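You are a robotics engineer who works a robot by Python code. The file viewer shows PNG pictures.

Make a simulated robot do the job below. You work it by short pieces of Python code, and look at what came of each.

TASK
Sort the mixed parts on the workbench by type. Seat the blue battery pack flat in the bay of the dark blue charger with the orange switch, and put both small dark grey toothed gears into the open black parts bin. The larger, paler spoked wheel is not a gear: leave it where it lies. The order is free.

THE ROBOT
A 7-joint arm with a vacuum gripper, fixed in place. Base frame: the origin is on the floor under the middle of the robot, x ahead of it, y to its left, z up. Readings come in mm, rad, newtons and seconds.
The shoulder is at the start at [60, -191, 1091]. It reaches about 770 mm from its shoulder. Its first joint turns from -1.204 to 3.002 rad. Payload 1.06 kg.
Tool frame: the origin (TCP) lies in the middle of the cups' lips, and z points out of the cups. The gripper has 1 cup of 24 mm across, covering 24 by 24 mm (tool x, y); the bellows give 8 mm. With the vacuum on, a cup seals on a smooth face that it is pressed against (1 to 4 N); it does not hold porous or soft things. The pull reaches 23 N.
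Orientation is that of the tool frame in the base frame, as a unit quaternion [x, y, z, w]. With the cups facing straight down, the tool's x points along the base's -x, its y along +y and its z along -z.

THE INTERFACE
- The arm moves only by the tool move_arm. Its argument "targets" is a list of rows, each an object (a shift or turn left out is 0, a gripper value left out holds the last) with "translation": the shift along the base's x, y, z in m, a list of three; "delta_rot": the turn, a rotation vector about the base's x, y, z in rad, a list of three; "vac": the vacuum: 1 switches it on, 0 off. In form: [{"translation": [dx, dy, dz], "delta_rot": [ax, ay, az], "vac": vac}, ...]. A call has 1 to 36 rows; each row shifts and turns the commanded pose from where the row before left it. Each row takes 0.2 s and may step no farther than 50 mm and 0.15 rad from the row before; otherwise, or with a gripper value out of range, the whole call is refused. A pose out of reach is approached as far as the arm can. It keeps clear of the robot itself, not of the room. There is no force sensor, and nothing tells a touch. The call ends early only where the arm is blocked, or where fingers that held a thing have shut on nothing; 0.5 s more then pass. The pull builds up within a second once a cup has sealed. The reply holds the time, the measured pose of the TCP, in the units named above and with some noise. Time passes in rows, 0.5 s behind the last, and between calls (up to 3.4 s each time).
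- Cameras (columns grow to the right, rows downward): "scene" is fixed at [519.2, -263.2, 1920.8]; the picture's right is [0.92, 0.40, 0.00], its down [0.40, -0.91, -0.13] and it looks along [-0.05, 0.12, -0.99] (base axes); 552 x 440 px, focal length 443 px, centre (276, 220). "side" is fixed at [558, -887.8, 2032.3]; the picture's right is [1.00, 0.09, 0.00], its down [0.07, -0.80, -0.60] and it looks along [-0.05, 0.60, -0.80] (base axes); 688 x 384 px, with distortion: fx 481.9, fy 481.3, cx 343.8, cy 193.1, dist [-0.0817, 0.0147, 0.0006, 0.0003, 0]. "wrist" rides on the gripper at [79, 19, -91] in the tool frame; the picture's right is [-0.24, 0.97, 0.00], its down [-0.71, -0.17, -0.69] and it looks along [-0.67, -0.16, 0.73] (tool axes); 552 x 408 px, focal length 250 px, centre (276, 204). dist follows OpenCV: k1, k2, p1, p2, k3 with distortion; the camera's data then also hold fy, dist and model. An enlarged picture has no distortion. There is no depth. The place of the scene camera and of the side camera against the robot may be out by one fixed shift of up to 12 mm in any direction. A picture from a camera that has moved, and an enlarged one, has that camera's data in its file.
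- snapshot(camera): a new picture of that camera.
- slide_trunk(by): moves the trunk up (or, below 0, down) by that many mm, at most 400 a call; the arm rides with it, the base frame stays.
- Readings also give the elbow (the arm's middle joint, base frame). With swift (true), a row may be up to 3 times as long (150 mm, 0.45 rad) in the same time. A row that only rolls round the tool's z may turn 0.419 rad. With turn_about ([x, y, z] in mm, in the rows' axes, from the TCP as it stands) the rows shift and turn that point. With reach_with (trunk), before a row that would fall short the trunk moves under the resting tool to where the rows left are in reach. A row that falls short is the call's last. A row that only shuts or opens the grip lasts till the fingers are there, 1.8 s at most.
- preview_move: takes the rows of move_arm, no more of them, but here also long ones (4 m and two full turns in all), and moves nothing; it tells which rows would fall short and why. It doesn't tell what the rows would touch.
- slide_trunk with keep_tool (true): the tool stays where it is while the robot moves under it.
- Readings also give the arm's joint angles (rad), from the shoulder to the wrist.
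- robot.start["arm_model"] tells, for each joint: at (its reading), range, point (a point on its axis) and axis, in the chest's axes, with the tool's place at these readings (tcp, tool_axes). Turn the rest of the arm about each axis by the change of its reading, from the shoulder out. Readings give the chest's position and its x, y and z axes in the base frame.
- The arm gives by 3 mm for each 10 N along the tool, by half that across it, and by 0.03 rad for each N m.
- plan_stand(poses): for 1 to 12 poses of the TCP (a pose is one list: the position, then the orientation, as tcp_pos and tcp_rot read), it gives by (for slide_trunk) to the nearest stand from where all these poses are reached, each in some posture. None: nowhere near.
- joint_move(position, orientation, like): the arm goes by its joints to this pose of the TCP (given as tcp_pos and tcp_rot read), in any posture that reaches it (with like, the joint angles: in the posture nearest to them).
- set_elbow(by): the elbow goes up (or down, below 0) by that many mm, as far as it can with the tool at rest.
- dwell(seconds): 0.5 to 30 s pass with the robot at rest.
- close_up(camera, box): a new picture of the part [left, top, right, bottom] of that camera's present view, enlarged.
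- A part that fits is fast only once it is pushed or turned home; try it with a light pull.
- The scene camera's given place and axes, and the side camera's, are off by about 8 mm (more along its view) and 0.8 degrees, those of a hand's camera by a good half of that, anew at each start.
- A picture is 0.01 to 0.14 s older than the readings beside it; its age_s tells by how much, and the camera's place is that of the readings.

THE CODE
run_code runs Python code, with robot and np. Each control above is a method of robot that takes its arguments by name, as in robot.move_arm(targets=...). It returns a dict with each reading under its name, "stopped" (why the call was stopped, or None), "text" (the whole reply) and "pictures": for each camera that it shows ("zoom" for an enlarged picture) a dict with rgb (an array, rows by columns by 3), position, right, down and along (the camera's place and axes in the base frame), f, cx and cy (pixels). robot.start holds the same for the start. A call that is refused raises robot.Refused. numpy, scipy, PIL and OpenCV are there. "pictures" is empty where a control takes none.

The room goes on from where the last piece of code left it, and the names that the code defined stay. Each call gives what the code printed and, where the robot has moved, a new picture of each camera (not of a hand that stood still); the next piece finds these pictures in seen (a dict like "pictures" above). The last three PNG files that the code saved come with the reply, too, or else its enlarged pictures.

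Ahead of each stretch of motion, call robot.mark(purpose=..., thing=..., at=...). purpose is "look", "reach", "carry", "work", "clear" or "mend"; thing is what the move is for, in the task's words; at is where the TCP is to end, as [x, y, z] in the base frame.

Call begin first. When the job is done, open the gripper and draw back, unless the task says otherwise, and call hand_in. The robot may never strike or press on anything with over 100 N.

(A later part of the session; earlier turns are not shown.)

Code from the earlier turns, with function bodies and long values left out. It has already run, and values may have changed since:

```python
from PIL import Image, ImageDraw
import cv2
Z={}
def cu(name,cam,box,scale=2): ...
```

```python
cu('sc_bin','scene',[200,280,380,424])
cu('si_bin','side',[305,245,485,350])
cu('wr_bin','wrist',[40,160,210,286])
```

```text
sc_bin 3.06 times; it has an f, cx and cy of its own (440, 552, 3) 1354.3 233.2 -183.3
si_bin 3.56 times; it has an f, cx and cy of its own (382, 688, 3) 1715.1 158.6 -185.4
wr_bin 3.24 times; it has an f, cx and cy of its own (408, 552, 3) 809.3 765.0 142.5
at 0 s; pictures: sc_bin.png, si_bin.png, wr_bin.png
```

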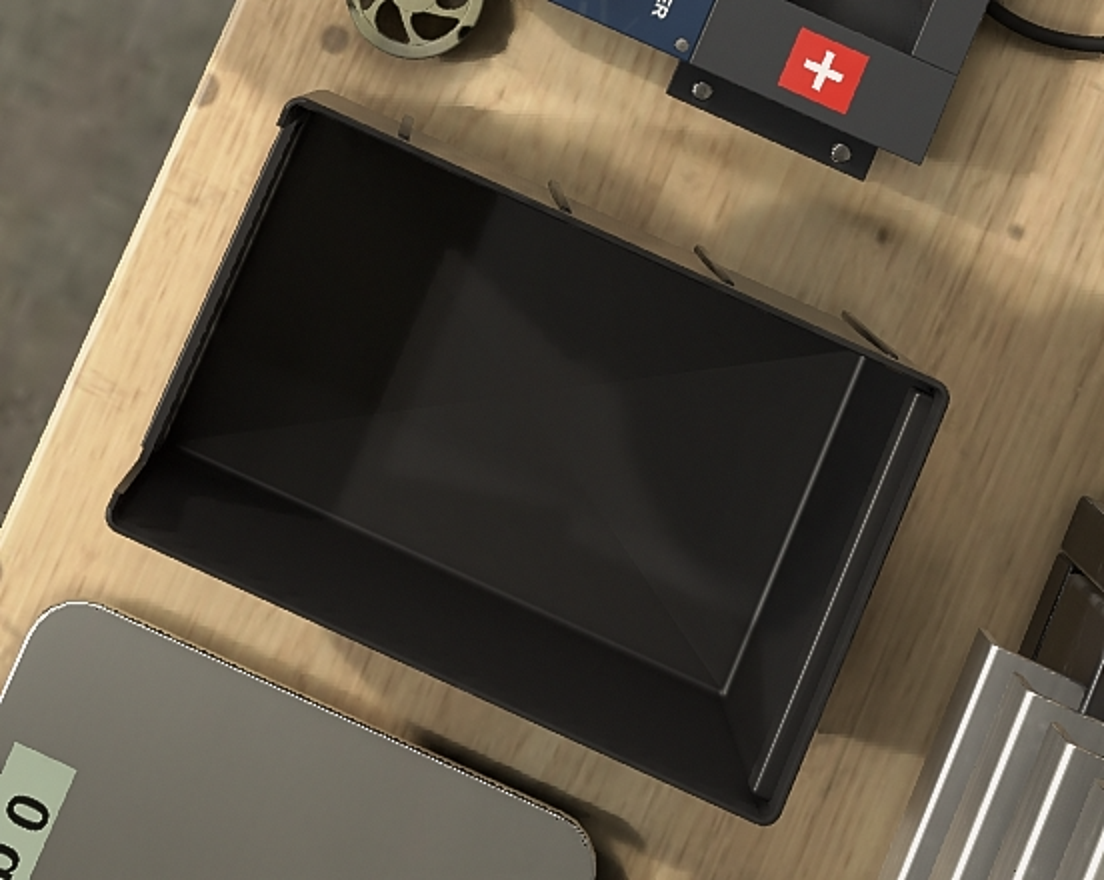

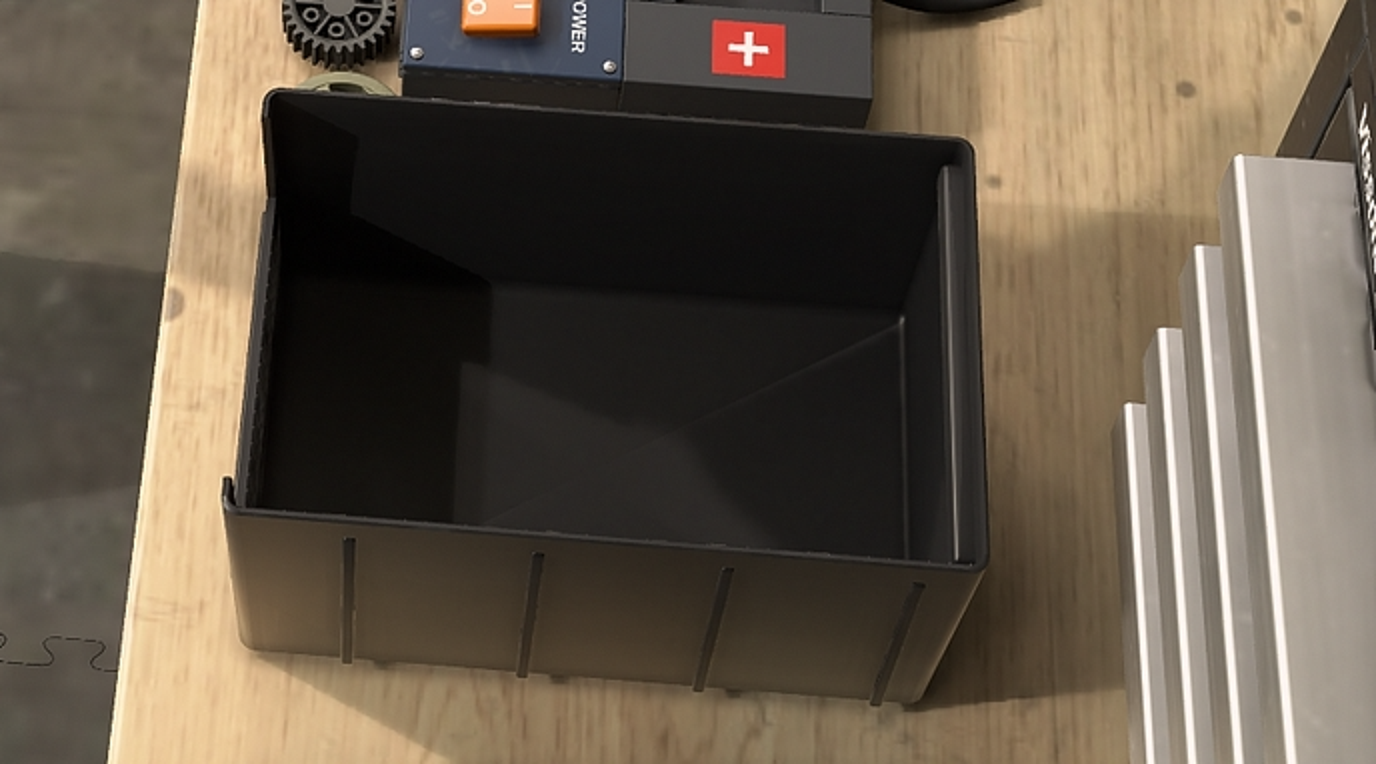

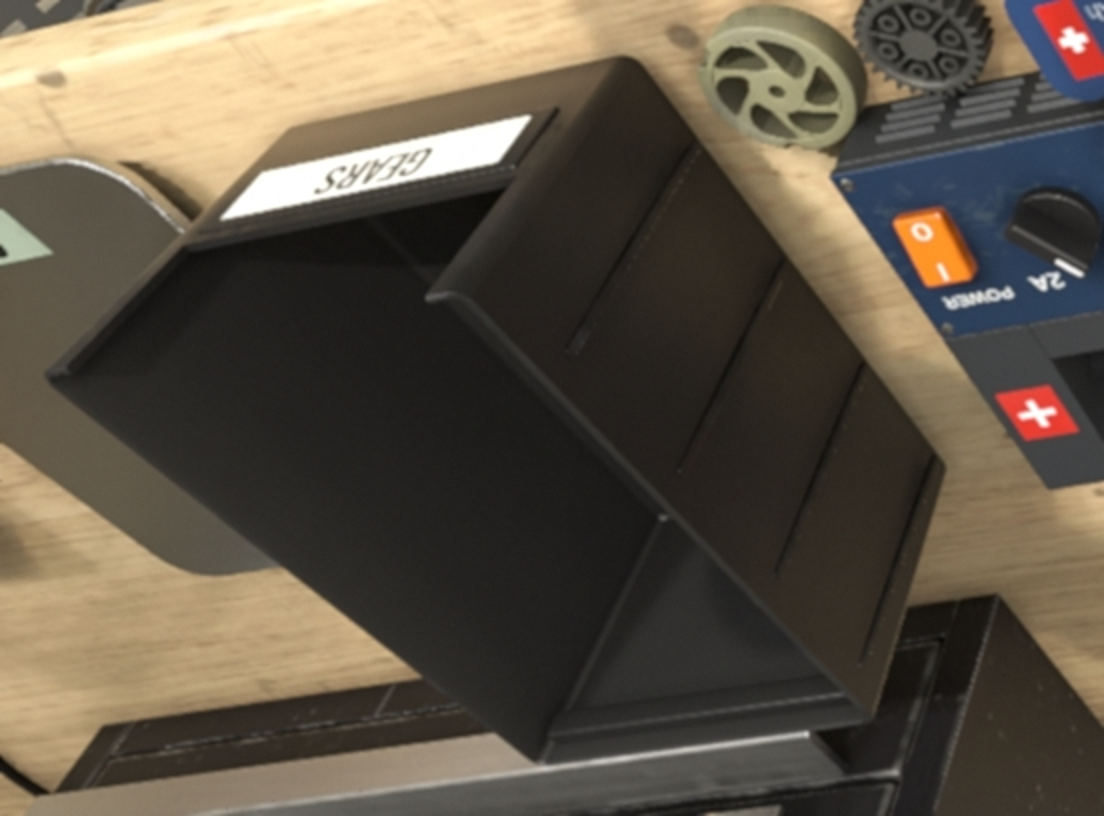

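```python
from scipy.optimize import least_squares
from scipy.spatial.transform import Rotation as Rot
OBS={
'bplus':[('sc_b',398,657),('si_b',539,524.5),('wr_b',306,554)],
'bminus':[('sc_b',559,236.5),('si_b',550.5,233),('wr_b',784.5,432)],
'bA':[('sc_b',337,601),('wr_b',300,476),('si_b',479,503)],
'bB':[('sc_b',478,653),('wr_b',377,612),('si_b',600,506)],
'bC':[('sc_b',457,715),('wr_b',312,630),('si_b',599,549)],
'bD':[('sc_b',316,661),('wr_b',232,493),('si_b',477,545)],
's1':[('sc_b',770,386),('si_b',746,297),('wr_b',832,640)],
's2':[('sc_c',606,132),('si_c',684,67)],
's3':[('sc_g2',622,510),('si_c',385,622),('wr_c',55,294)],
's4':[('sc_g2',974,665),('si_c',663,641),('wr_c',209,517)],
'cplus':[('sc_c',540,732),('si_c',864,615.5),('wr_c',350,647)],
'cminus':[('sc_c',747,239),('si_c',868,115.5)],
'g1':[('sc_g1',360,474),('si_b',581,65),('wr_g1',321,273)],
'g2':[('sc_g2',544,271),('si_c',273,549),('wr_c',166,76)],
'c1':[('sc_c',638,256),('si_c',767,163)],
'c2':[('sc_c',808,331),('si_c',966,176)],
'c3':[('sc_c',650,712),('si_c',971,564),('wr_c',463,702)],
'c4':[('sc_c',480,637),('si_c',759,549),('wr_c',372,562)],
'p1a':[('sc_c',633,336),('si_c',795,269)],
'p1b':[('sc_c',739,383),('si_c',923,278),('wr_c',836,553)],
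'p1c':[('sc_c',723,420),('si_c',923,317),('wr_c',793,562)],
'p1d':[('sc_c',617,373),('si_c',794,307)],
'p2a':[('sc_c',542,552),('si_c',792,490)],
'p2b':[('sc_c',647,599),('si_c',922,500),('wr_c',575,596)],
'p2c':[('sc_c',631,636),('si_c',922,540),('wr_c',533,604)],
'p2d':[('sc_c',526,589),('si_c',790,530)],
'ts1':[('sc_g1',619,481),('wr_g1',447,584)],
'ts2':[('sc_g1',962,628),('wr_t',749,145)],
'ts3':[('sc_g1',933,744),('wr_t',704,90),('si_b',1070,127)],
'wheel':[('sc_g2',451,554),('wr_bin',777,92)],
'knot1':[('sc_g2',650,127),('si_c',311,467)],
'knot2':[('sc_g2',293,655),('wr_bin',682,36)],
'knot3':[('sc_bin',1015,232),('si_bin',1186,89),('wr_t',240,573)][:0]+[('sc_bin',1015,232),('si_bin',994,182)][:0],
'cc':[('sc_c',663,849),('si_c',1043,687),('wr_c',369,765)],
}
OBS={k:v for k,v in OBS.items() if len(v)>1}
def Rm(q): return Rot.from_quat(q).as_matrix()
T0=(np.array(robot.start['tcp_pos']),Rm(robot.start['tcp_rot']))
RIM=[('sc_t',T0,[(484,588),(678,584),(581,678),(510,650),(650,650)]),
     ('si_t',T0,[(623,538),(743,538),(683,575)]),
     ('wr_t',T0,[(342,262),(727,262),(535,125)])]
CI={'sc':0,'si':1,'wr':2}
def cam(name,E):
    p=Z[name]; e=E[CI[name[:2]]]
    R=np.array([p['right'],p['down'],p['along']]).T
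    u,_,vt=np.linalg.svd(R); R=u@vt
    return p['position']+R@e[:3], R@Rot.from_rotvec(e[3:]).as_matrix(), p
def proj(name,X,E):
    c,R,p=cam(name,E); q=(np.asarray(X)-c)@R
    return 2*np.stack([p['f']*q[...,0]/q[...,2]+p['cx'],p['f']*q[...,1]/q[...,2]+p['cy']],-1)
def ray(name,u,v,E):
    c,R,p=cam(name,E); d=R@np.array([(u/2-p['cx'])/p['f'],(v/2-p['cy'])/p['f'],1]); return c,d/np.linalg.norm(d)
def tri(obs,E):
    A=np.zeros((3,3));b=np.zeros(3)
    for o in obs:
        c,d=ray(*o,E); M=np.eye(3)-np.outer(d,d); A+=M;b+=M@c
    return np.linalg.solve(A,b)
def onz(name,u,v,z,E):
    c,d=ray(name,u,v,E); return c+d*(z-c[2])/d[2]
PL=[['bplus','bminus','bA','bB','bC','bD'],['s1','s2','s3','s4'],['cplus','cminus','c1','c2','c3','c4','cc'],['g1','g2'],['p1a','p1b','p1c','p1d','p2a','p2b','p2c','p2d'],['knot1','knot2'],['ts1','ts2']]
def solve(verbose=True):
    keys=list(OBS); E0=np.zeros((3,6))
    x0=np.concatenate([E0.ravel()]+[tri(OBS[k],E0) for k in keys])
    sig=np.array([[7,7,9,.01,.01,.01],[7,7,9,.01,.01,.01],[2.5,2.5,3.5,.006,.006,.006]])
    def res(x):
        E=x[:18].reshape(3,6); P=dict(zip(keys,x[18:].reshape(-1,3))); r=[(E/sig).ravel()]
        for k in keys:
            for n,u,v in OBS[k]: r.append((proj(n,P[k],E)-[u,v])/(2.0 if n[:2]=='wr' else 1.2))
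        for n,(t,R),pts in RIM:
            for u,v in pts:
                c,d=ray(n,u,v,E); X=c+d*((t-c)@R[:,2])/(d@R[:,2]); r.append([(np.linalg.norm(X-t)-12)/(0.15 if n[:2]=='wr' else 0.5)])
        for g in PL:
            z=np.array([P[k][2] for k in g]); r.append((z-z.mean())/0.3)
        return np.concatenate(r)
    s=least_squares(res,x0,x_scale=np.concatenate([sig.ravel(),np.ones(len(x0)-18)*5]),loss='soft_l1',f_scale=2)
    E=s.x[:18].reshape(3,6); P=dict(zip(keys,s.x[18:].reshape(-1,3)))
    cov=np.linalg.inv(s.jac.T@s.jac); sd=np.sqrt(np.diag(cov))
    if verbose:
        print('cost',s.cost,len(s.fun)); print(np.round(E,4))
        for i,k in enumerate(keys): print(k,np.round(P[k],1),np.round(sd[18+3*i:21+3*i],1),[round(float(np.linalg.norm(proj(n,P[k],E)-[u,v])),1) for n,u,v in OBS[k]])
    return E,P
np.set_printoptions(suppress=True,linewidth=160)
E,P=solve()
```

```text
cost 24.12816164694198 232
[[  5.6463 -13.132    7.6025  -0.0134   0.0057  -0.0022]
 [ -1.2794  -7.4226  15.6427   0.       0.0014   0.0039]
 [  1.7781  -3.5668   4.0307  -0.0016  -0.0045  -0.0039]]
bplus [ 496.1 -143.5  952.2] [1.9 1.7 2.6] [0.2, 0.3, 0.5]
bminus [492.1 -60.4 952.1] [1.8 1.3 2.6] [0.6, 0.9, 1.1]
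bA [ 482.  -138.5  952. ] [1.9 1.7 2.6] [0.8, 2.0, 0.4]
bB [ 509.3 -137.   952.1] [2.  1.7 2.6] [0.9, 1.1, 0.8]
bC [ 510.2 -148.9  952.2] [2.  1.8 2.6] [0.2, 1.0, 0.5]
bD [ 482.7 -150.1  952.1] [1.9 1.7 2.6] [0.6, 1.0, 0.4]
s1 [538.8 -68.5 942.4] [2.1 1.5 2.8] [0.3, 0.2, 1.6]
s2 [608.4 -68.3 942.2] [2.5 1.7 2.8] [0.5, 0.6]
s3 [ 538.7 -247.5  942.2] [2.4 2.4 2.8] [0.2, 0.1, 1.1]
s4 [ 608.2 -247.3  942.3] [2.8 2.5 2.8] [0.2, 0.2, 0.3]
cplus [ 658.3 -235.4  941.1] [3.  2.6 2.9] [0.4, 0.7, 1.7]
cminus [658.4 -80.1 941. ] [2.8 1.9 2.9] [0.8, 0.9]
g1 [493.2  20.  915.4] [1.8 1.3 3. ] [0.3, 0.2, 0.3]
g2 [ 507.9 -212.6  915.3] [2.2 2.2 3. ] [0.5, 0.4, 0.7]
c1 [631.4 -97.7 940.9] [2.7 1.9 2.9] [0.7, 0.7]
c2 [684.7 -97.9 941. ] [3.  2.1 3. ] [0.6, 0.6]
c3 [ 685.1 -217.6  940.8] [3.2 2.6 3. ] [0.7, 0.9, 1.3]
c4 [ 631.9 -217.6  940.9] [2.8 2.4 2.9] [0.5, 0.9, 1.1]
p1a [ 641.3 -116.9  919.6] [2.8 2.  3.1] [0.6, 0.5]
p1b [ 675.5 -117.2  919.7] [3.  2.1 3.1] [0.4, 0.6, 1.1]
p1c [ 675.6 -129.3  919.5] [3.  2.1 3.1] [0.4, 0.7, 2.0]
p1d [ 641.2 -129.1  919.6] [2.8 2.  3.1] [0.4, 0.4]
p2a [ 641.4 -186.6  919.6] [2.9 2.3 3.1] [0.3, 0.3]
p2b [ 675.1 -186.8  919.6] [3.1 2.4 3.1] [0.2, 0.5, 0.7]
p2c [ 675.1 -198.7  919.5] [3.1 2.4 3.1] [0.7, 0.5, 1.1]
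p2d [ 641.2 -198.5  919.6] [2.9 2.4 3.1] [0.4, 0.4]
ts1 [538.7  30.9 942.5] [2.  1.3 2.8] [0.4, 1.1]
ts2 [608.2  31.  942.5] [2.4 1.5 2.8] [0.1, 0.7]
ts3 [615.3  18.5 904.6] [2.6 1.7 3.2] [0.3, 2.3, 0.5]
wheel [ 513.3 -267.7  916.7] [2.4 2.5 3.1] [0.0, 0.2]
knot1 [ 515.3 -178.9  902.1] [2.2 2.  3.1] [0.2, 0.3]
knot2 [ 493.6 -297.2  902.1] [2.4 2.7 3.1] [0.1, 0.7]
cc [ 703.  -251.8  940.8] [3.4 2.8 3. ] [0.9, 0.4, 2.3]
at 0 s; pictures: none, as the robot has not moved
```

```python
def ortho(name,z,x0,x1,y0,y1,s=8,E_=None):
    E_=E if E_ is None else E_
    xs=x0+(np.arange(int((x1-x0)*s))+.5)/s; ys=y1-(np.arange(int((y1-y0)*s))+.5)/s
    X,Y=np.meshgrid(xs,ys); uv=proj(name,np.stack([X,Y,np.full_like(X,z)],-1),E_)/2-.5
    return cv2.remap(Z[name]['rgb'],uv[...,0].astype('f4'),uv[...,1].astype('f4'),cv2.INTER_CUBIC)
ims=[ortho(n,952,460,530,-175,-30,6) for n in ('sc_b','si_b','wr_b')]
Image.fromarray(np.hstack(ims)).save('o1.png')
for nm,o in {'rim -x+y':[('sc_bin',293,95),('si_bin',265,88),('wr_bin',455,295)],'rim +x+y':[('sc_bin',952,385),('si_bin',974,140),('wr_bin',872,720)],'rim +x-y':[('sc_bin',773,830),('si_bin',990,572),('wr_bin',540,765)],'rim -x-y':[('sc_bin',103,525),('si_bin',222,513),('wr_bin',47,376)],'floor +x+y':[('sc_bin',864,355),('si_bin',903,318)],'front lip':[('sc_bin',143,447),('wr_bin',185,240)],'drawer':[('sc_bin',993,647),('si_bin',1240,156)]}.items():
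    X=tri(o,E); print(nm,X.round(1),[np.round(proj(n,X,E)-[u,v],0) for n,u,v in o])
d=P['bminus']-P['bplus']; print('bat yaw',np.degrees(np.arctan2(-d[0],d[1])))
q=[0,1,0,0]
poses=[[493,20,915]+q,[508,-212,915]+q,[494,-102,950]+q,[658,-158,965]+q,[658,-158,1030]+q,[600,-400,925]+q,[600,-400,1080]+q]
print(robot.plan_stand(poses=poses))
```

```text
rim -x+y [ 491.2 -313.4 1026.9] [array([-2.,  1.]), array([ 1., -1.]), array([ 1., -1.])]
rim +x+y [ 723.2 -312.9 1024.8] [array([0., 4.]), array([-3., -1.]), array([3., 0.])]
rim +x-y [ 724.1 -460.6 1023.9] [array([ 2., -1.]), array([-1.,  1.]), array([-1.,  1.])]
rim -x-y [ 492.1 -460.4 1024.4] [array([ 2., -1.]), array([ 4., -1.]), array([-7., -3.])]
floor +x+y [ 715.8 -323.   911.8] [array([1., 0.]), array([-1.,  0.])]
front lip [ 490.9 -445.4  970.4] [array([-2.,  0.]), array([3., 1.])]
drawer [ 763.7 -367.9 1117.5] [array([76., 35.]), array([-79.,   6.])]
bat yaw 2.754113909098172
{'stopped': None, 'text': 'by: None', 'by': None, 'pictures': {}}
at 0 s; pictures: scene, wrist, side, o1.png
```

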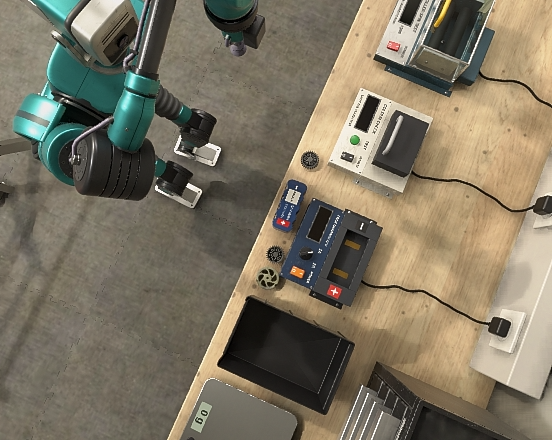

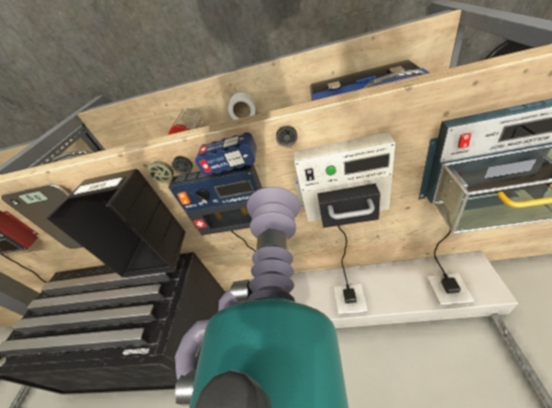

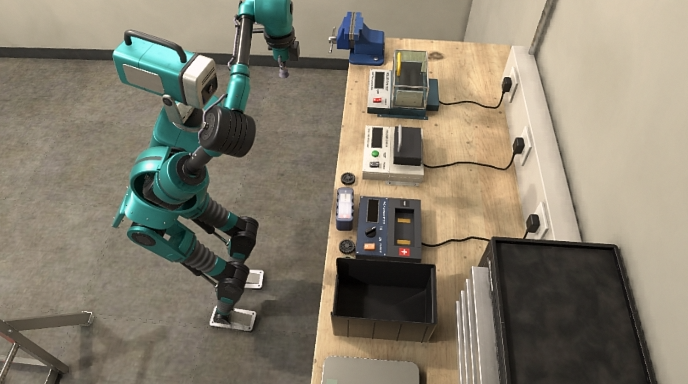

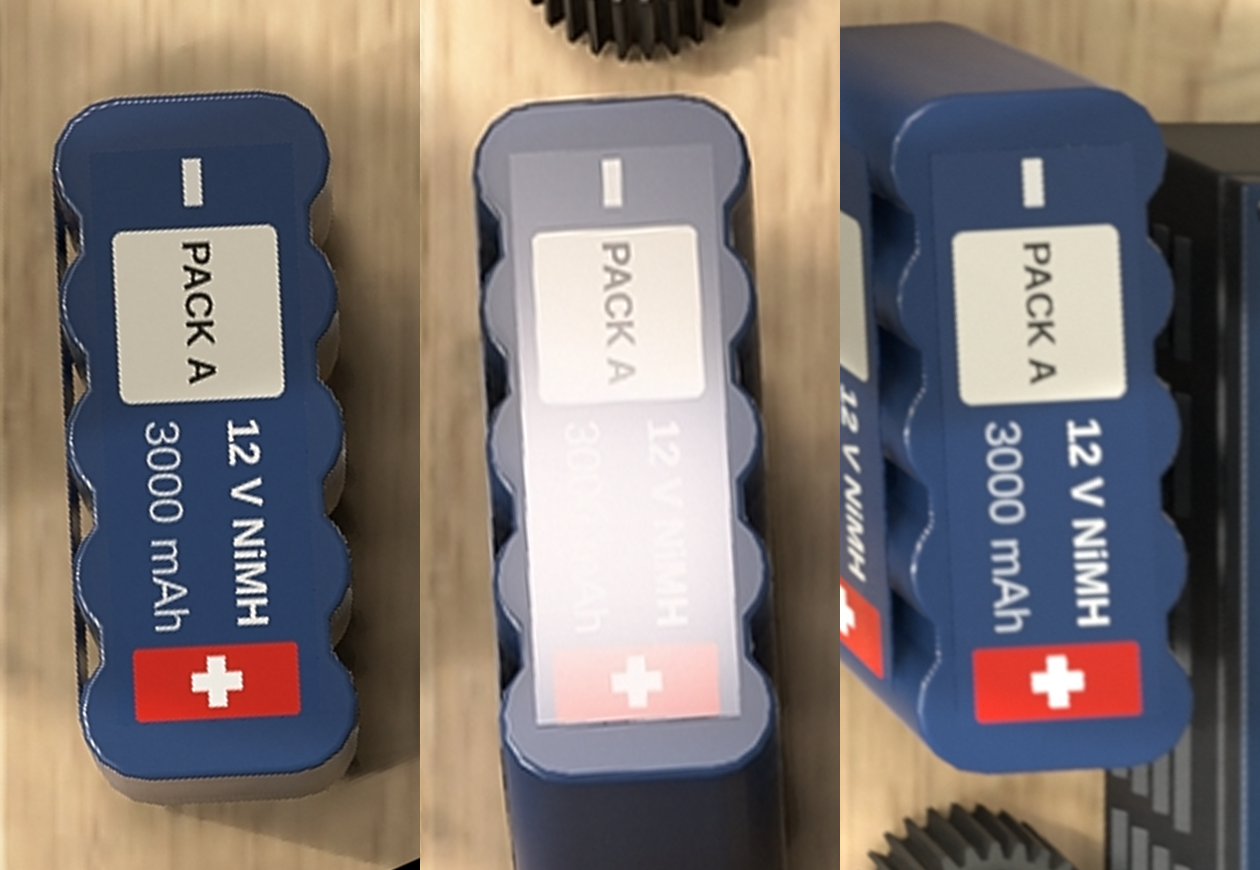

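```python
def Q(yaw=0,lean=(0,0,0)): return (Rot.from_rotvec(lean)*Rot.from_rotvec([0,0,yaw])*Rot.from_quat([0,1,0,0])).as_quat().tolist()
for p in poses+[[560,-385,925]+q,[560,-385,1070]+q,[540,-385,925]+q]:
    print(p[:3],[robot.plan_stand(poses=[p[:3]+Q(y)])['by'] for y in (0,-1.5,1.5)])
AM=robot.start['arm_model']
def fk(qj):
    R=np.eye(3);t=np.zeros(3);pts=[]
    for i in range(7):
        a=np.array(AM['axis'][i]);a/=np.linalg.norm(a);p=np.array(AM['point'][i])
        pts.append(R@p+t)
        Ri=Rot.from_rotvec(a*(qj[i]-AM['at'][i])).as_matrix()
        t=t+R@(p-Ri@p);R=R@Ri
    return R@np.array(AM['tcp'])+t,R@np.array(AM['tool_axes']).T,np.array(pts)
pt=np.array(AM['point']);print(np.linalg.norm(pt[3]-pt[1]),np.linalg.norm(pt[5]-pt[3]),np.linalg.norm(np.array(AM['tcp'])-pt[5]))
r=robot.preview_move(targets=[{'translation':[.159,-.018,-.3]},{'translation':[0,0,-.06]},{'translation':[0,0,.15]},{'translation':[.07,-.4,0]},{'translation':[0,0,-.14]}]);print(r['text'])
```

```text
[493, 20, 915] [0.0, 0.0, 0.0]
[508, -212, 915] [0.0, 0.0, 0.0]
[494, -102, 950] [0.0, 0.0, 0.0]
[658, -158, 965] [None, None, None]
[658, -158, 1030] [None, None, None]
[600, -400, 925] [None, None, None]
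[600, -400, 1080] [None, None, None]
[560, -385, 925] [0.0, 0.0, 0.0]
[560, -385, 1070] [0.0, 0.0, 0.0]
[540, -385, 925] [0.0, 0.0, 0.0]
303.00542899426733 290.18096078137177 183.0445301012844
every row is in reach
at 0 s; pictures: scene, wrist, side
```

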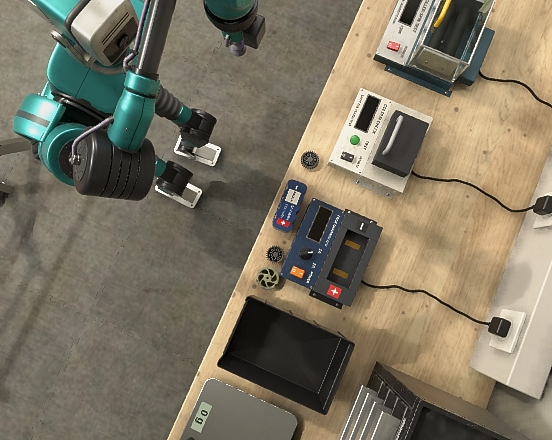

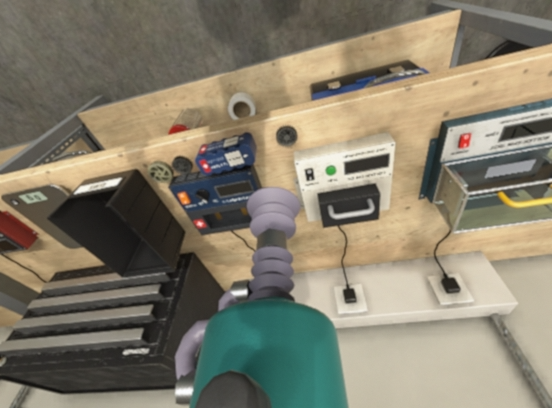

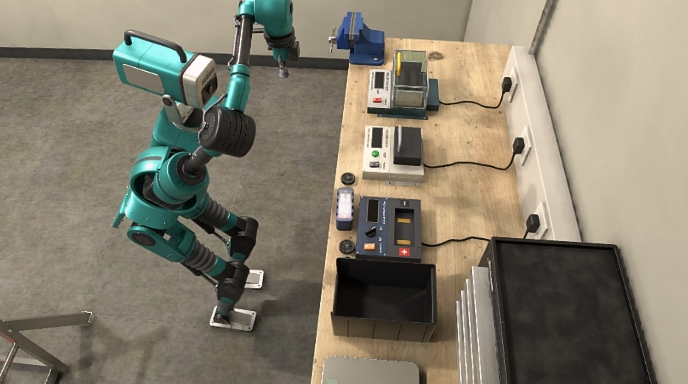

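```python
for z in (965,1000):
    print(z,[(x,robot.plan_stand(poses=[[x,-158,z]+Q()])['by']) for x in (620,630,635,640,645,650,654)])
for ln in (.03,.06,.1,.15,.2):
    print(ln,[(x,robot.plan_stand(poses=[[x,-158,965]+Q(0,(0,-ln,0)),[x,-158,1000]+Q(0,(0,-ln,0))])['by']) for x in (648,658)])
t0=np.array(robot.start['tcp_pos'])
def pv(pts,t0=t0):
    rows=[];c=t0
    for p in pts: rows.append({'translation':((np.array(p)-c)/1000).tolist()});c=np.array(p)
    return robot.preview_move(targets=rows)
for x in (640,648,658):
    r=pv([[494,-102,1000],[494,-102,950],[494,-102,1010],[x,-158,1000],[x,-158,965]]);print(x,{k:v for k,v in r.items() if k!='pictures'})
```

```text
965 [(620, 0.0), (630, None), (635, None), (640, None), (645, None), (650, None), (654, None)]
1000 [(620, None), (630, None), (635, None), (640, None), (645, None), (650, None), (654, None)]
0.03 [(648, None), (658, None)]
0.06 [(648, None), (658, None)]
0.1 [(648, None), (658, None)]
0.15 [(648, None), (658, None)]
0.2 [(648, 0.0), (658, None)]
640 {'stopped': None, 'text': 'every row is in reach', 'every row is in reach': ''}
648 {'stopped': None, 'text': 'every row is in reach', 'every row is in reach': ''}
658 {'stopped': None, 'text': 'would fall short: row 4, 5 (row 4: the arm is stretched; short by 12.0 mm and 0.0 rad; no clear posture reaches the last pose from here; it does with the tool turned by [0.367, -0.367, 0.0] rad about the base axes; with reach_with the robot looks for a place from which the rows are in reach)', 'would fall short': 'row 4, 5 (row 4: the arm is stretched; short by 12.0 mm and 0.0 rad; no clear posture reaches the last pose from here; it does with the tool turned by [0.367, -0.367, 0.0] rad about the base axes; with reach_with the robot looks for a place from which the rows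 are in reach)'}
at 0 s; pictures: scene, wrist, side
```

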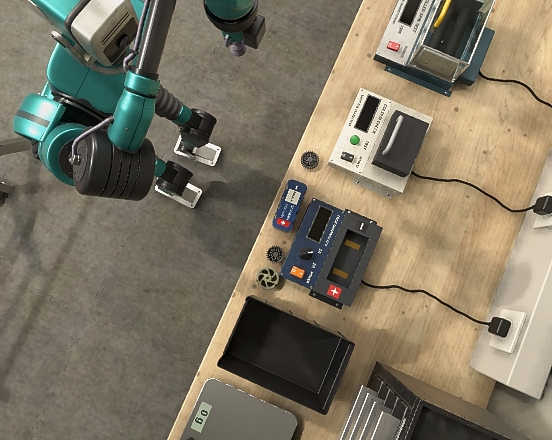

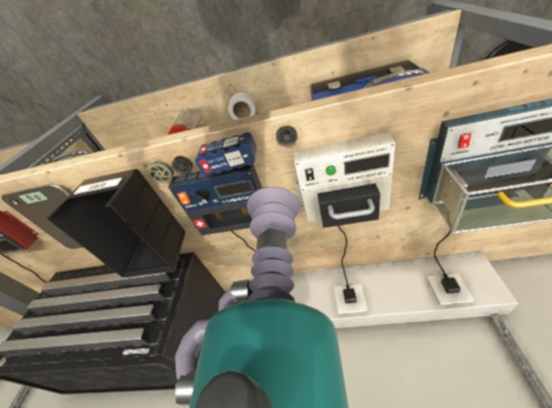

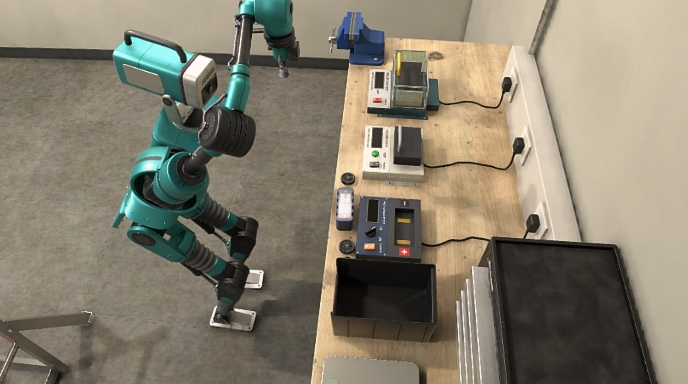

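```python
import time
tt=time.time()
for z in (600,700,780,850,910,965,1010):
    lo,hi=540,760;by=None
    for _ in range(7):
        m=(lo+hi)/2;b=robot.plan_stand(poses=[[m,-191,z]+Q()])['by']
        if b is None: hi=m
        else: lo=m;by=b
    print(z,round(lo,1),by,round(time.time()-tt))
def pv2(ps,t0=t0,R0=Rot.from_quat([0,1,0,0])):
    rows=[];c=np.array(t0);Rc=R0
    for p,qq in ps:
        R=Rot.from_quat(qq)
        rows.append({'translation':((np.array(p)-c)/1000).tolist(),'delta_rot':(R*Rc.inv()).as_rotvec().tolist()});c=np.array(p);Rc=R
    return robot.preview_move(targets=rows)['text']
for ln in (.04,.06,.08,.1):
    qq=Q(0,(0,-ln,0))
    print(ln,pv2([([494,-102,1000],qq),([494,-102,950],qq),([494,-102,1030],qq),([620,-150,1030],qq),([658,-158,1002],qq),([658,-158,965],qq)]))
```

```text
600 693.0 -300.0 1
700 684.4 -300.0 2
780 663.8 -300.0 2
850 644.8 -200.0 3
910 632.8 -100.0 4
965 620.8 0.0 5
1010 615.6 0.0 5
0.04 would fall short: row 5 (row 5: the arm is stretched; short by 6.0 mm and 0.0 rad; another posture of the arm reaches the last pose; with reach_with the robot looks for a place from which the rows are in reach)
0.06 every row is in reach
0.08 every row is in reach
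0.1 every row is in reach
at 0 s; pictures: scene, wrist, side
```

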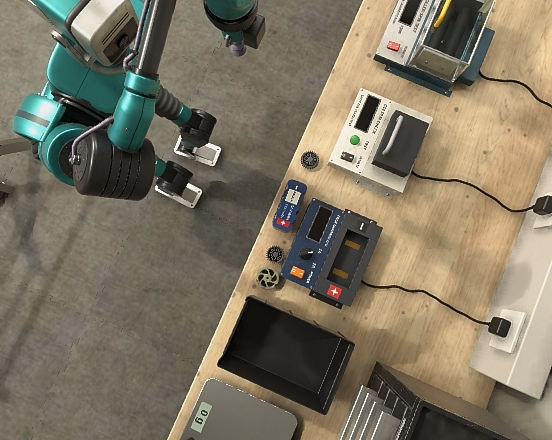

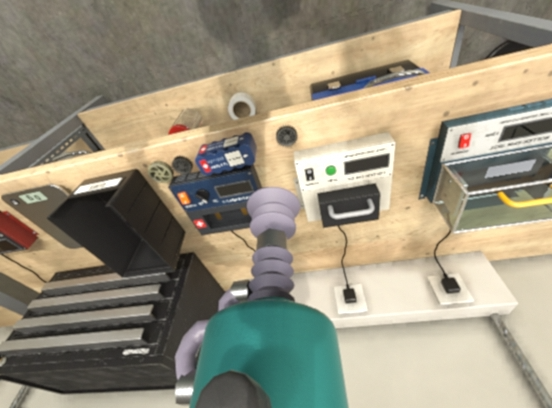

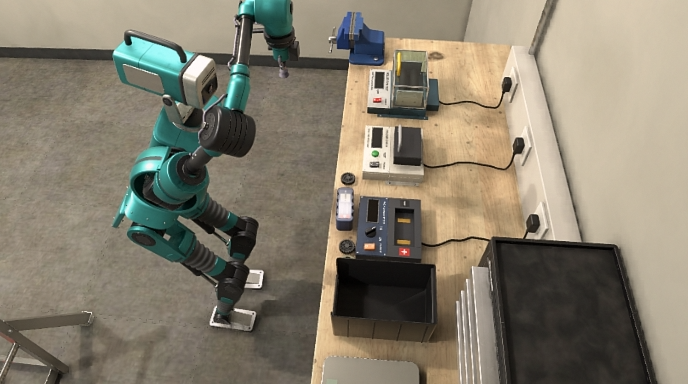

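```python
for nm,o in {'box bottom':[('sc_t',800,588),('si_t',845,372)],'box top':[('sc_t',795,440),('si_t',833,205)],'box top +y':[('sc_t',895,210),('si_t',850,142)],'tube low':[('sc_t',445,565),('si_t',632,412)],'screw':[('sc_t',417,378),('si_t',622,212)],'knob mark':[('sc_c',358,435),('si_c',549,366),('wr_c',400,422)],'switch I':[('sc_c',286,597),('si_c',539,554),('wr_c',205,430)],'switch O':[('sc_c',232,573),('si_c',472,556),('wr_c',171,366)],'tester sw':[('sc_g1',766,423),('wr_g1',591,679)]}.items():
    X=tri(o,E); print(nm,X.round(1),(X-T0[0]).round(1),[np.round(proj(n,X,E)-[u,v],0) for n,u,v in o])
print('gear dia',np.linalg.norm(onz('sc_g2',430,282,915.3,E)-onz('sc_g2',657,260,915.3,E)))
```

```text
box bottom [ 374.3   23.7 1328.2] [ 39.9 -14.6  55.6] [array([5., 3.]), array([-3., -1.])]
box top [ 376.6   19.5 1370.2] [ 42.2 -18.8  97.6] [array([-1., -0.]), array([1., 0.])]
box top +y [ 373.8   53.3 1360.5] [39.4 15.  87.9] [array([4., 2.]), array([-2., -1.])]
tube low [ 334.2   10.6 1326. ] [ -0.2 -27.7  53.4] [array([0., 0.]), array([-0., -0.])]
screw [ 338.3    6.8 1375.6] [  3.9 -31.5 103. ] [array([1., 0.]), array([-0., -0.])]
knob mark [ 575.8 -179.8  960.4] [ 241.4 -218.1 -312.2] [array([-0.,  0.]), array([-0., -0.]), array([0., 0.])]
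switch I [ 576.  -229.4  950.2] [ 241.6 -267.7 -322.4] [array([ 1., -0.]), array([-0.,  0.]), array([-1., -1.])]
switch O [ 559.3 -229.5  947.2] [ 224.9 -267.8 -325.4] [array([1., 0.]), array([-0., -0.]), array([-1., -1.])]
tester sw [559.5  51.  947.4] [ 225.1   12.7 -325.2] [array([ 0., -0.]), array([-1., -0.])]
gear dia 42.76489266702031
at 0 s; pictures: none, as the robot has not moved
```

```python
from scipy.spatial.transform import Slerp
CMD={'p':np.array(robot.start['tcp_pos'],float),'R':Rot.from_quat([0,1,0,0])}
def rounded(pts,rad):
    pts=[np.array(p,float) for p in pts]; out=[pts[0]]
    for i in range(1,len(pts)-1):
        a,b,c=pts[i-1:i+2]; la,lc=np.linalg.norm(a-b),np.linalg.norm(c-b)
        ra=min(rad,la*(.9 if i==1 else .5)); rc=min(rad,lc*(.9 if i==len(pts)-2 else .5))
        A=b+(a-b)/la*ra; C=b+(c-b)/lc*rc
        for s in np.linspace(0,1,15): out.append((1-s)**2*A+2*s*(1-s)*b+s*s*C)
    out.append(pts[-1]); return np.array(out)
def plan(pts,quat=None,step=42,rad=45,acc=12,rot_span=(0,1)):
    pl=rounded([CMD['p']]+list(pts),rad); S=np.r_[0,np.cumsum(np.linalg.norm(np.diff(pl,axis=0),axis=1))]; L=S[-1]
    R1=CMD['R'] if quat is None else Rot.from_quat(quat); rv=(R1*CMD['R'].inv()).as_rotvec()
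    n=1
    while True:
        v=np.array([min(step,acc*(i+.6),acc*(n-i-.4)) for i in range(n)])
        if v.sum()>=L: break
        n+=1
    s=np.r_[0,np.cumsum(v)]/v.sum()
    X=np.stack([np.interp(s*L,S,pl[:,k]) for k in range(3)],1)
    f=np.clip((s-rot_span[0])/(rot_span[1]-rot_span[0]),0,1)
    rows=[{'translation':((X[i+1]-X[i])/1000).tolist(),'delta_rot':(rv*(f[i+1]-f[i])).tolist()} for i in range(n)]
    return rows,X,R1
def go(pts,quat=None,vac=None,pre=0,post=0,**kw):
    rows,X,R1=plan(pts,quat,**kw)
    rows=[{'translation':[0,0,0]} for _ in range(pre)]+rows+[{'translation':[0,0,0]} for _ in range(post)]
    if vac is not None: rows[0]['vac']=vac
    t=robot.preview_move(targets=rows)['text']
    if 'every row' not in t: print('NOT MOVED',t); return None
    r=robot.move_arm(targets=rows); CMD['p']=X[-1].copy(); CMD['R']=R1
    print(len(rows),'rows; cmd',X[-1].round(1)); print(r['text']); global LAST; LAST=r; return r
def look(name,camn,X,half,scale=2):
    p=robot.snapshot(camera=camn)['pictures'][camn]; Z[name]=p
    u,v=proj(name,np.array(X,float),E)/2; h,w=p['rgb'].shape[:2]; hy=half*h/w
    u=np.clip(u,half,w-half); v=np.clip(v,hy,h-hy)
    return cu(name,camn,[int(u-half),int(v-hy),int(u+half),int(v+hy)],scale)
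robot.mark(purpose='reach',thing='first small dark grey toothed gear',at=[493,20,912])
r=go([[493.2,20,1020],[493.2,20,955]],rad=70,step=48)
T1=(np.array(r['tcp_pos']),Rm(r['tcp_rot']))
look('wr_1','wrist',[505,20,925],75);look('sc_1','scene',[493,20,940],46);look('si_1','side',[493,20,940],57);
```

```text
12 rows; cmd [493.2  20.  955. ]
t: 2.9
tcp_pos: [493.6, 18.9, 952.0]
tcp_rot: [0.001, 1.0, 0.0, -0.001]
joint angles: [2.25, 0.243, -1.682, 1.632, 1.775, -1.499, 1.372]
elbow: [356.5, -235.7, 1148.9]
joints allow a turn about the tool's z of: [2.094, -4.363]
trunk travel left (down, up): [-385.0, 107.0]
chest position: [40.8, -0.6, 1099.0]
chest axes: [[0.8934, 0.0, -0.4492], [0.0, 1.0, 0.0001], [0.4492, -0.0001, 0.8934]]
wr_1 3.68 times; it has an f, cx and cy of its own (408, 552, 3) 919.7 253.9 281.3
sc_1 5.95 times; it has an f, cx and cy of its own (440, 552, 3) 2635.4 73.8 600.5
si_1 6.02 times; it has an f, cx and cy of its own (382, 688, 3) 2902.3 318.7 321.5
at 3 s; pictures: scene, wrist, side, wr_1.png, sc_1.png, si_1.png
```

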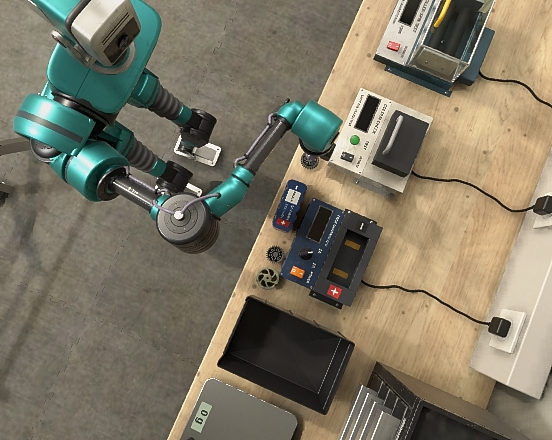

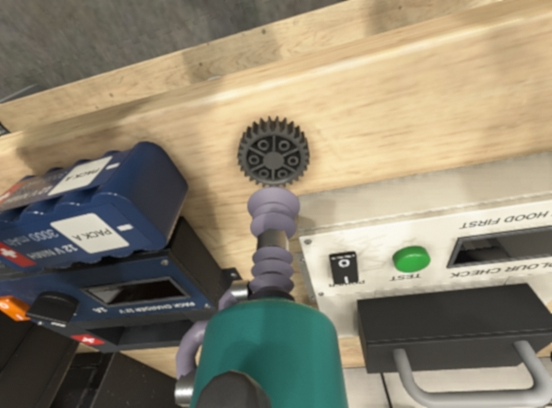

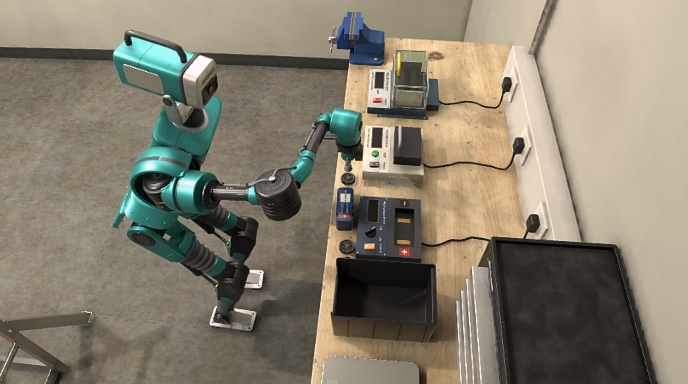

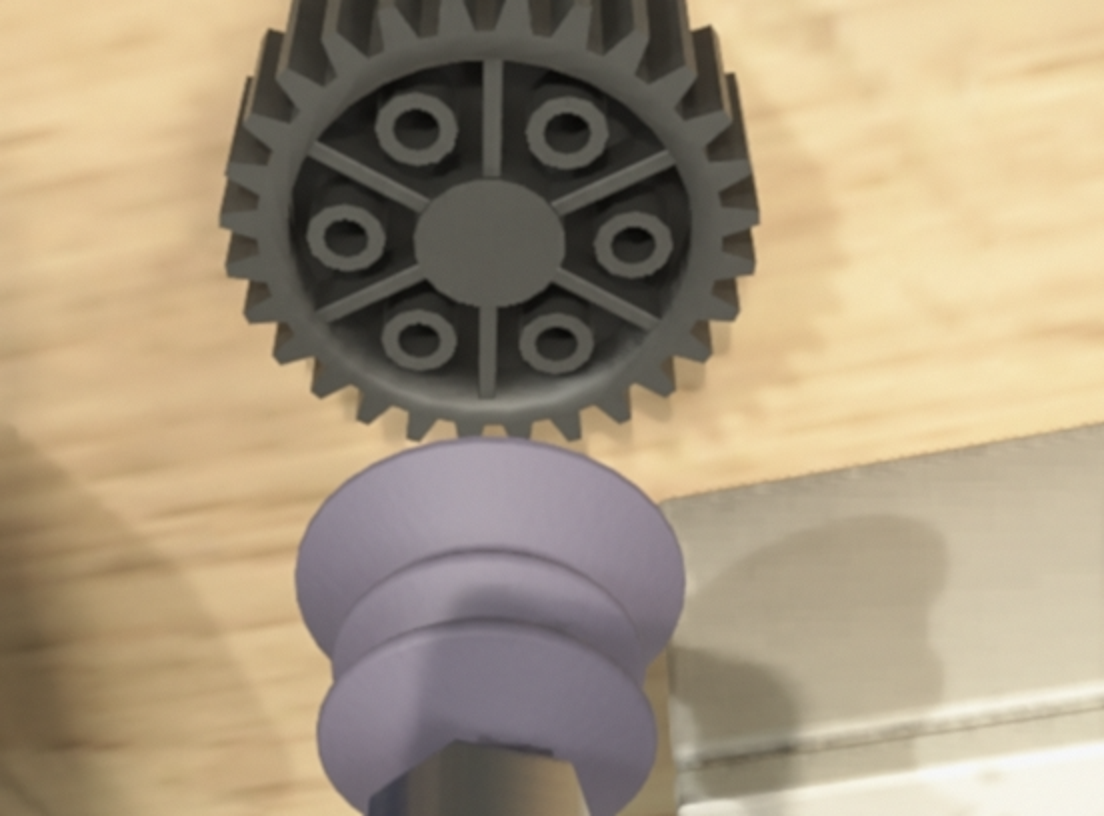

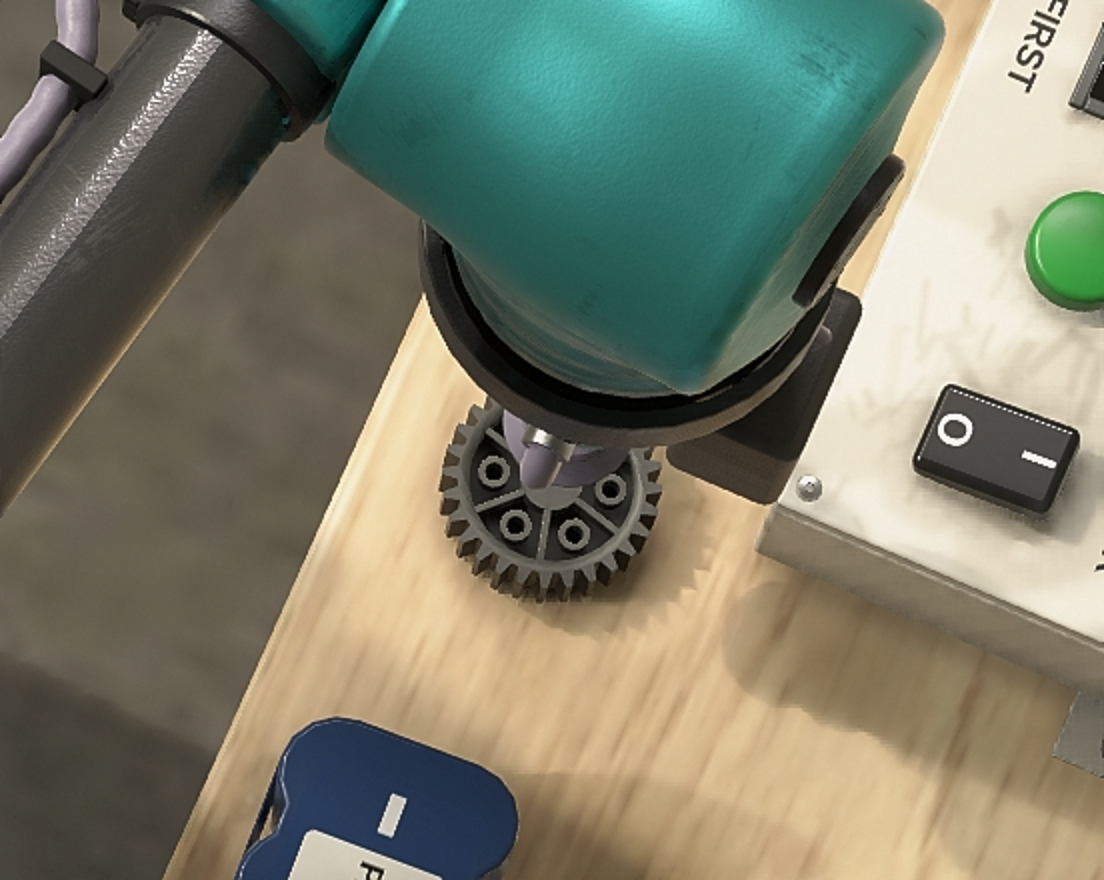

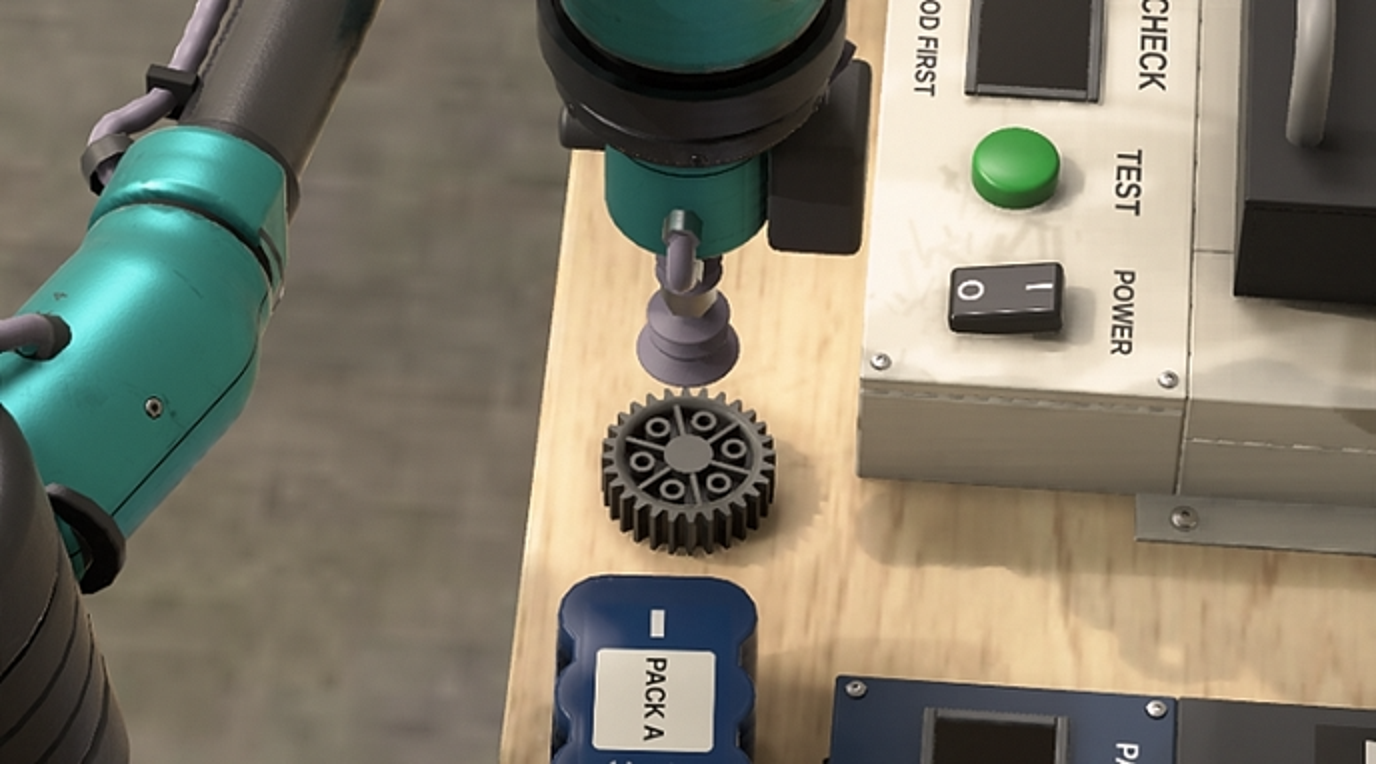

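```python
s=robot.snapshot(camera='wrist');print(s['text'],s['pictures']['wrist']['position'],Z['wr_1']['position'],r['pictures'].get('wrist',{}).get('position'))
cu('wr_1b','wrist',[0,170,200,318]);cu('wr_1c','wrist',[280,200,440,318])
print(Z['wr_1b']['position'],Z['wr_1c']['position'],Z['wr_b']['position']-T0[0],Z['wr_1']['position']-T1[0])
for n,ks in (('wr_1',['g1']),('wr_1b',['bplus','bminus','s1','s2']),('wr_1c',['ts1','ts2'])):
    print(n,[(k,proj(n,P[k],E).round()) for k in ks])
print(proj('si_1',T1[0],E))
```

```text
taken [ 414.5   36.7 1045. ] [ 414.5   36.7 1045. ] None
wr_1b 2.76 times; it has an f, cx and cy of its own (408, 552, 3) 689.0 760.9 93.7
wr_1c 3.45 times; it has an f, cx and cy of its own (408, 552, 3) 862.2 -13.8 14.2
[ 414.5   36.7 1045. ] [ 414.5   36.7 1045. ] [-78.9  19.1  89.1] [-79.1  17.8  93. ]
wr_1 [('g1', array([522., 222.]))]
wr_1b [('bplus', array([ 55., 447.])), ('bminus', array([709., 303.])), ('s1', array([923., 500.])), ('s2', array([1157.,  744.]))]
wr_1c [('ts1', array([223., 275.])), ('ts2', array([307., 640.]))]
[691.0314923  361.22735778]
at 3 s; pictures: wr_1b.png, wr_1c.png
```

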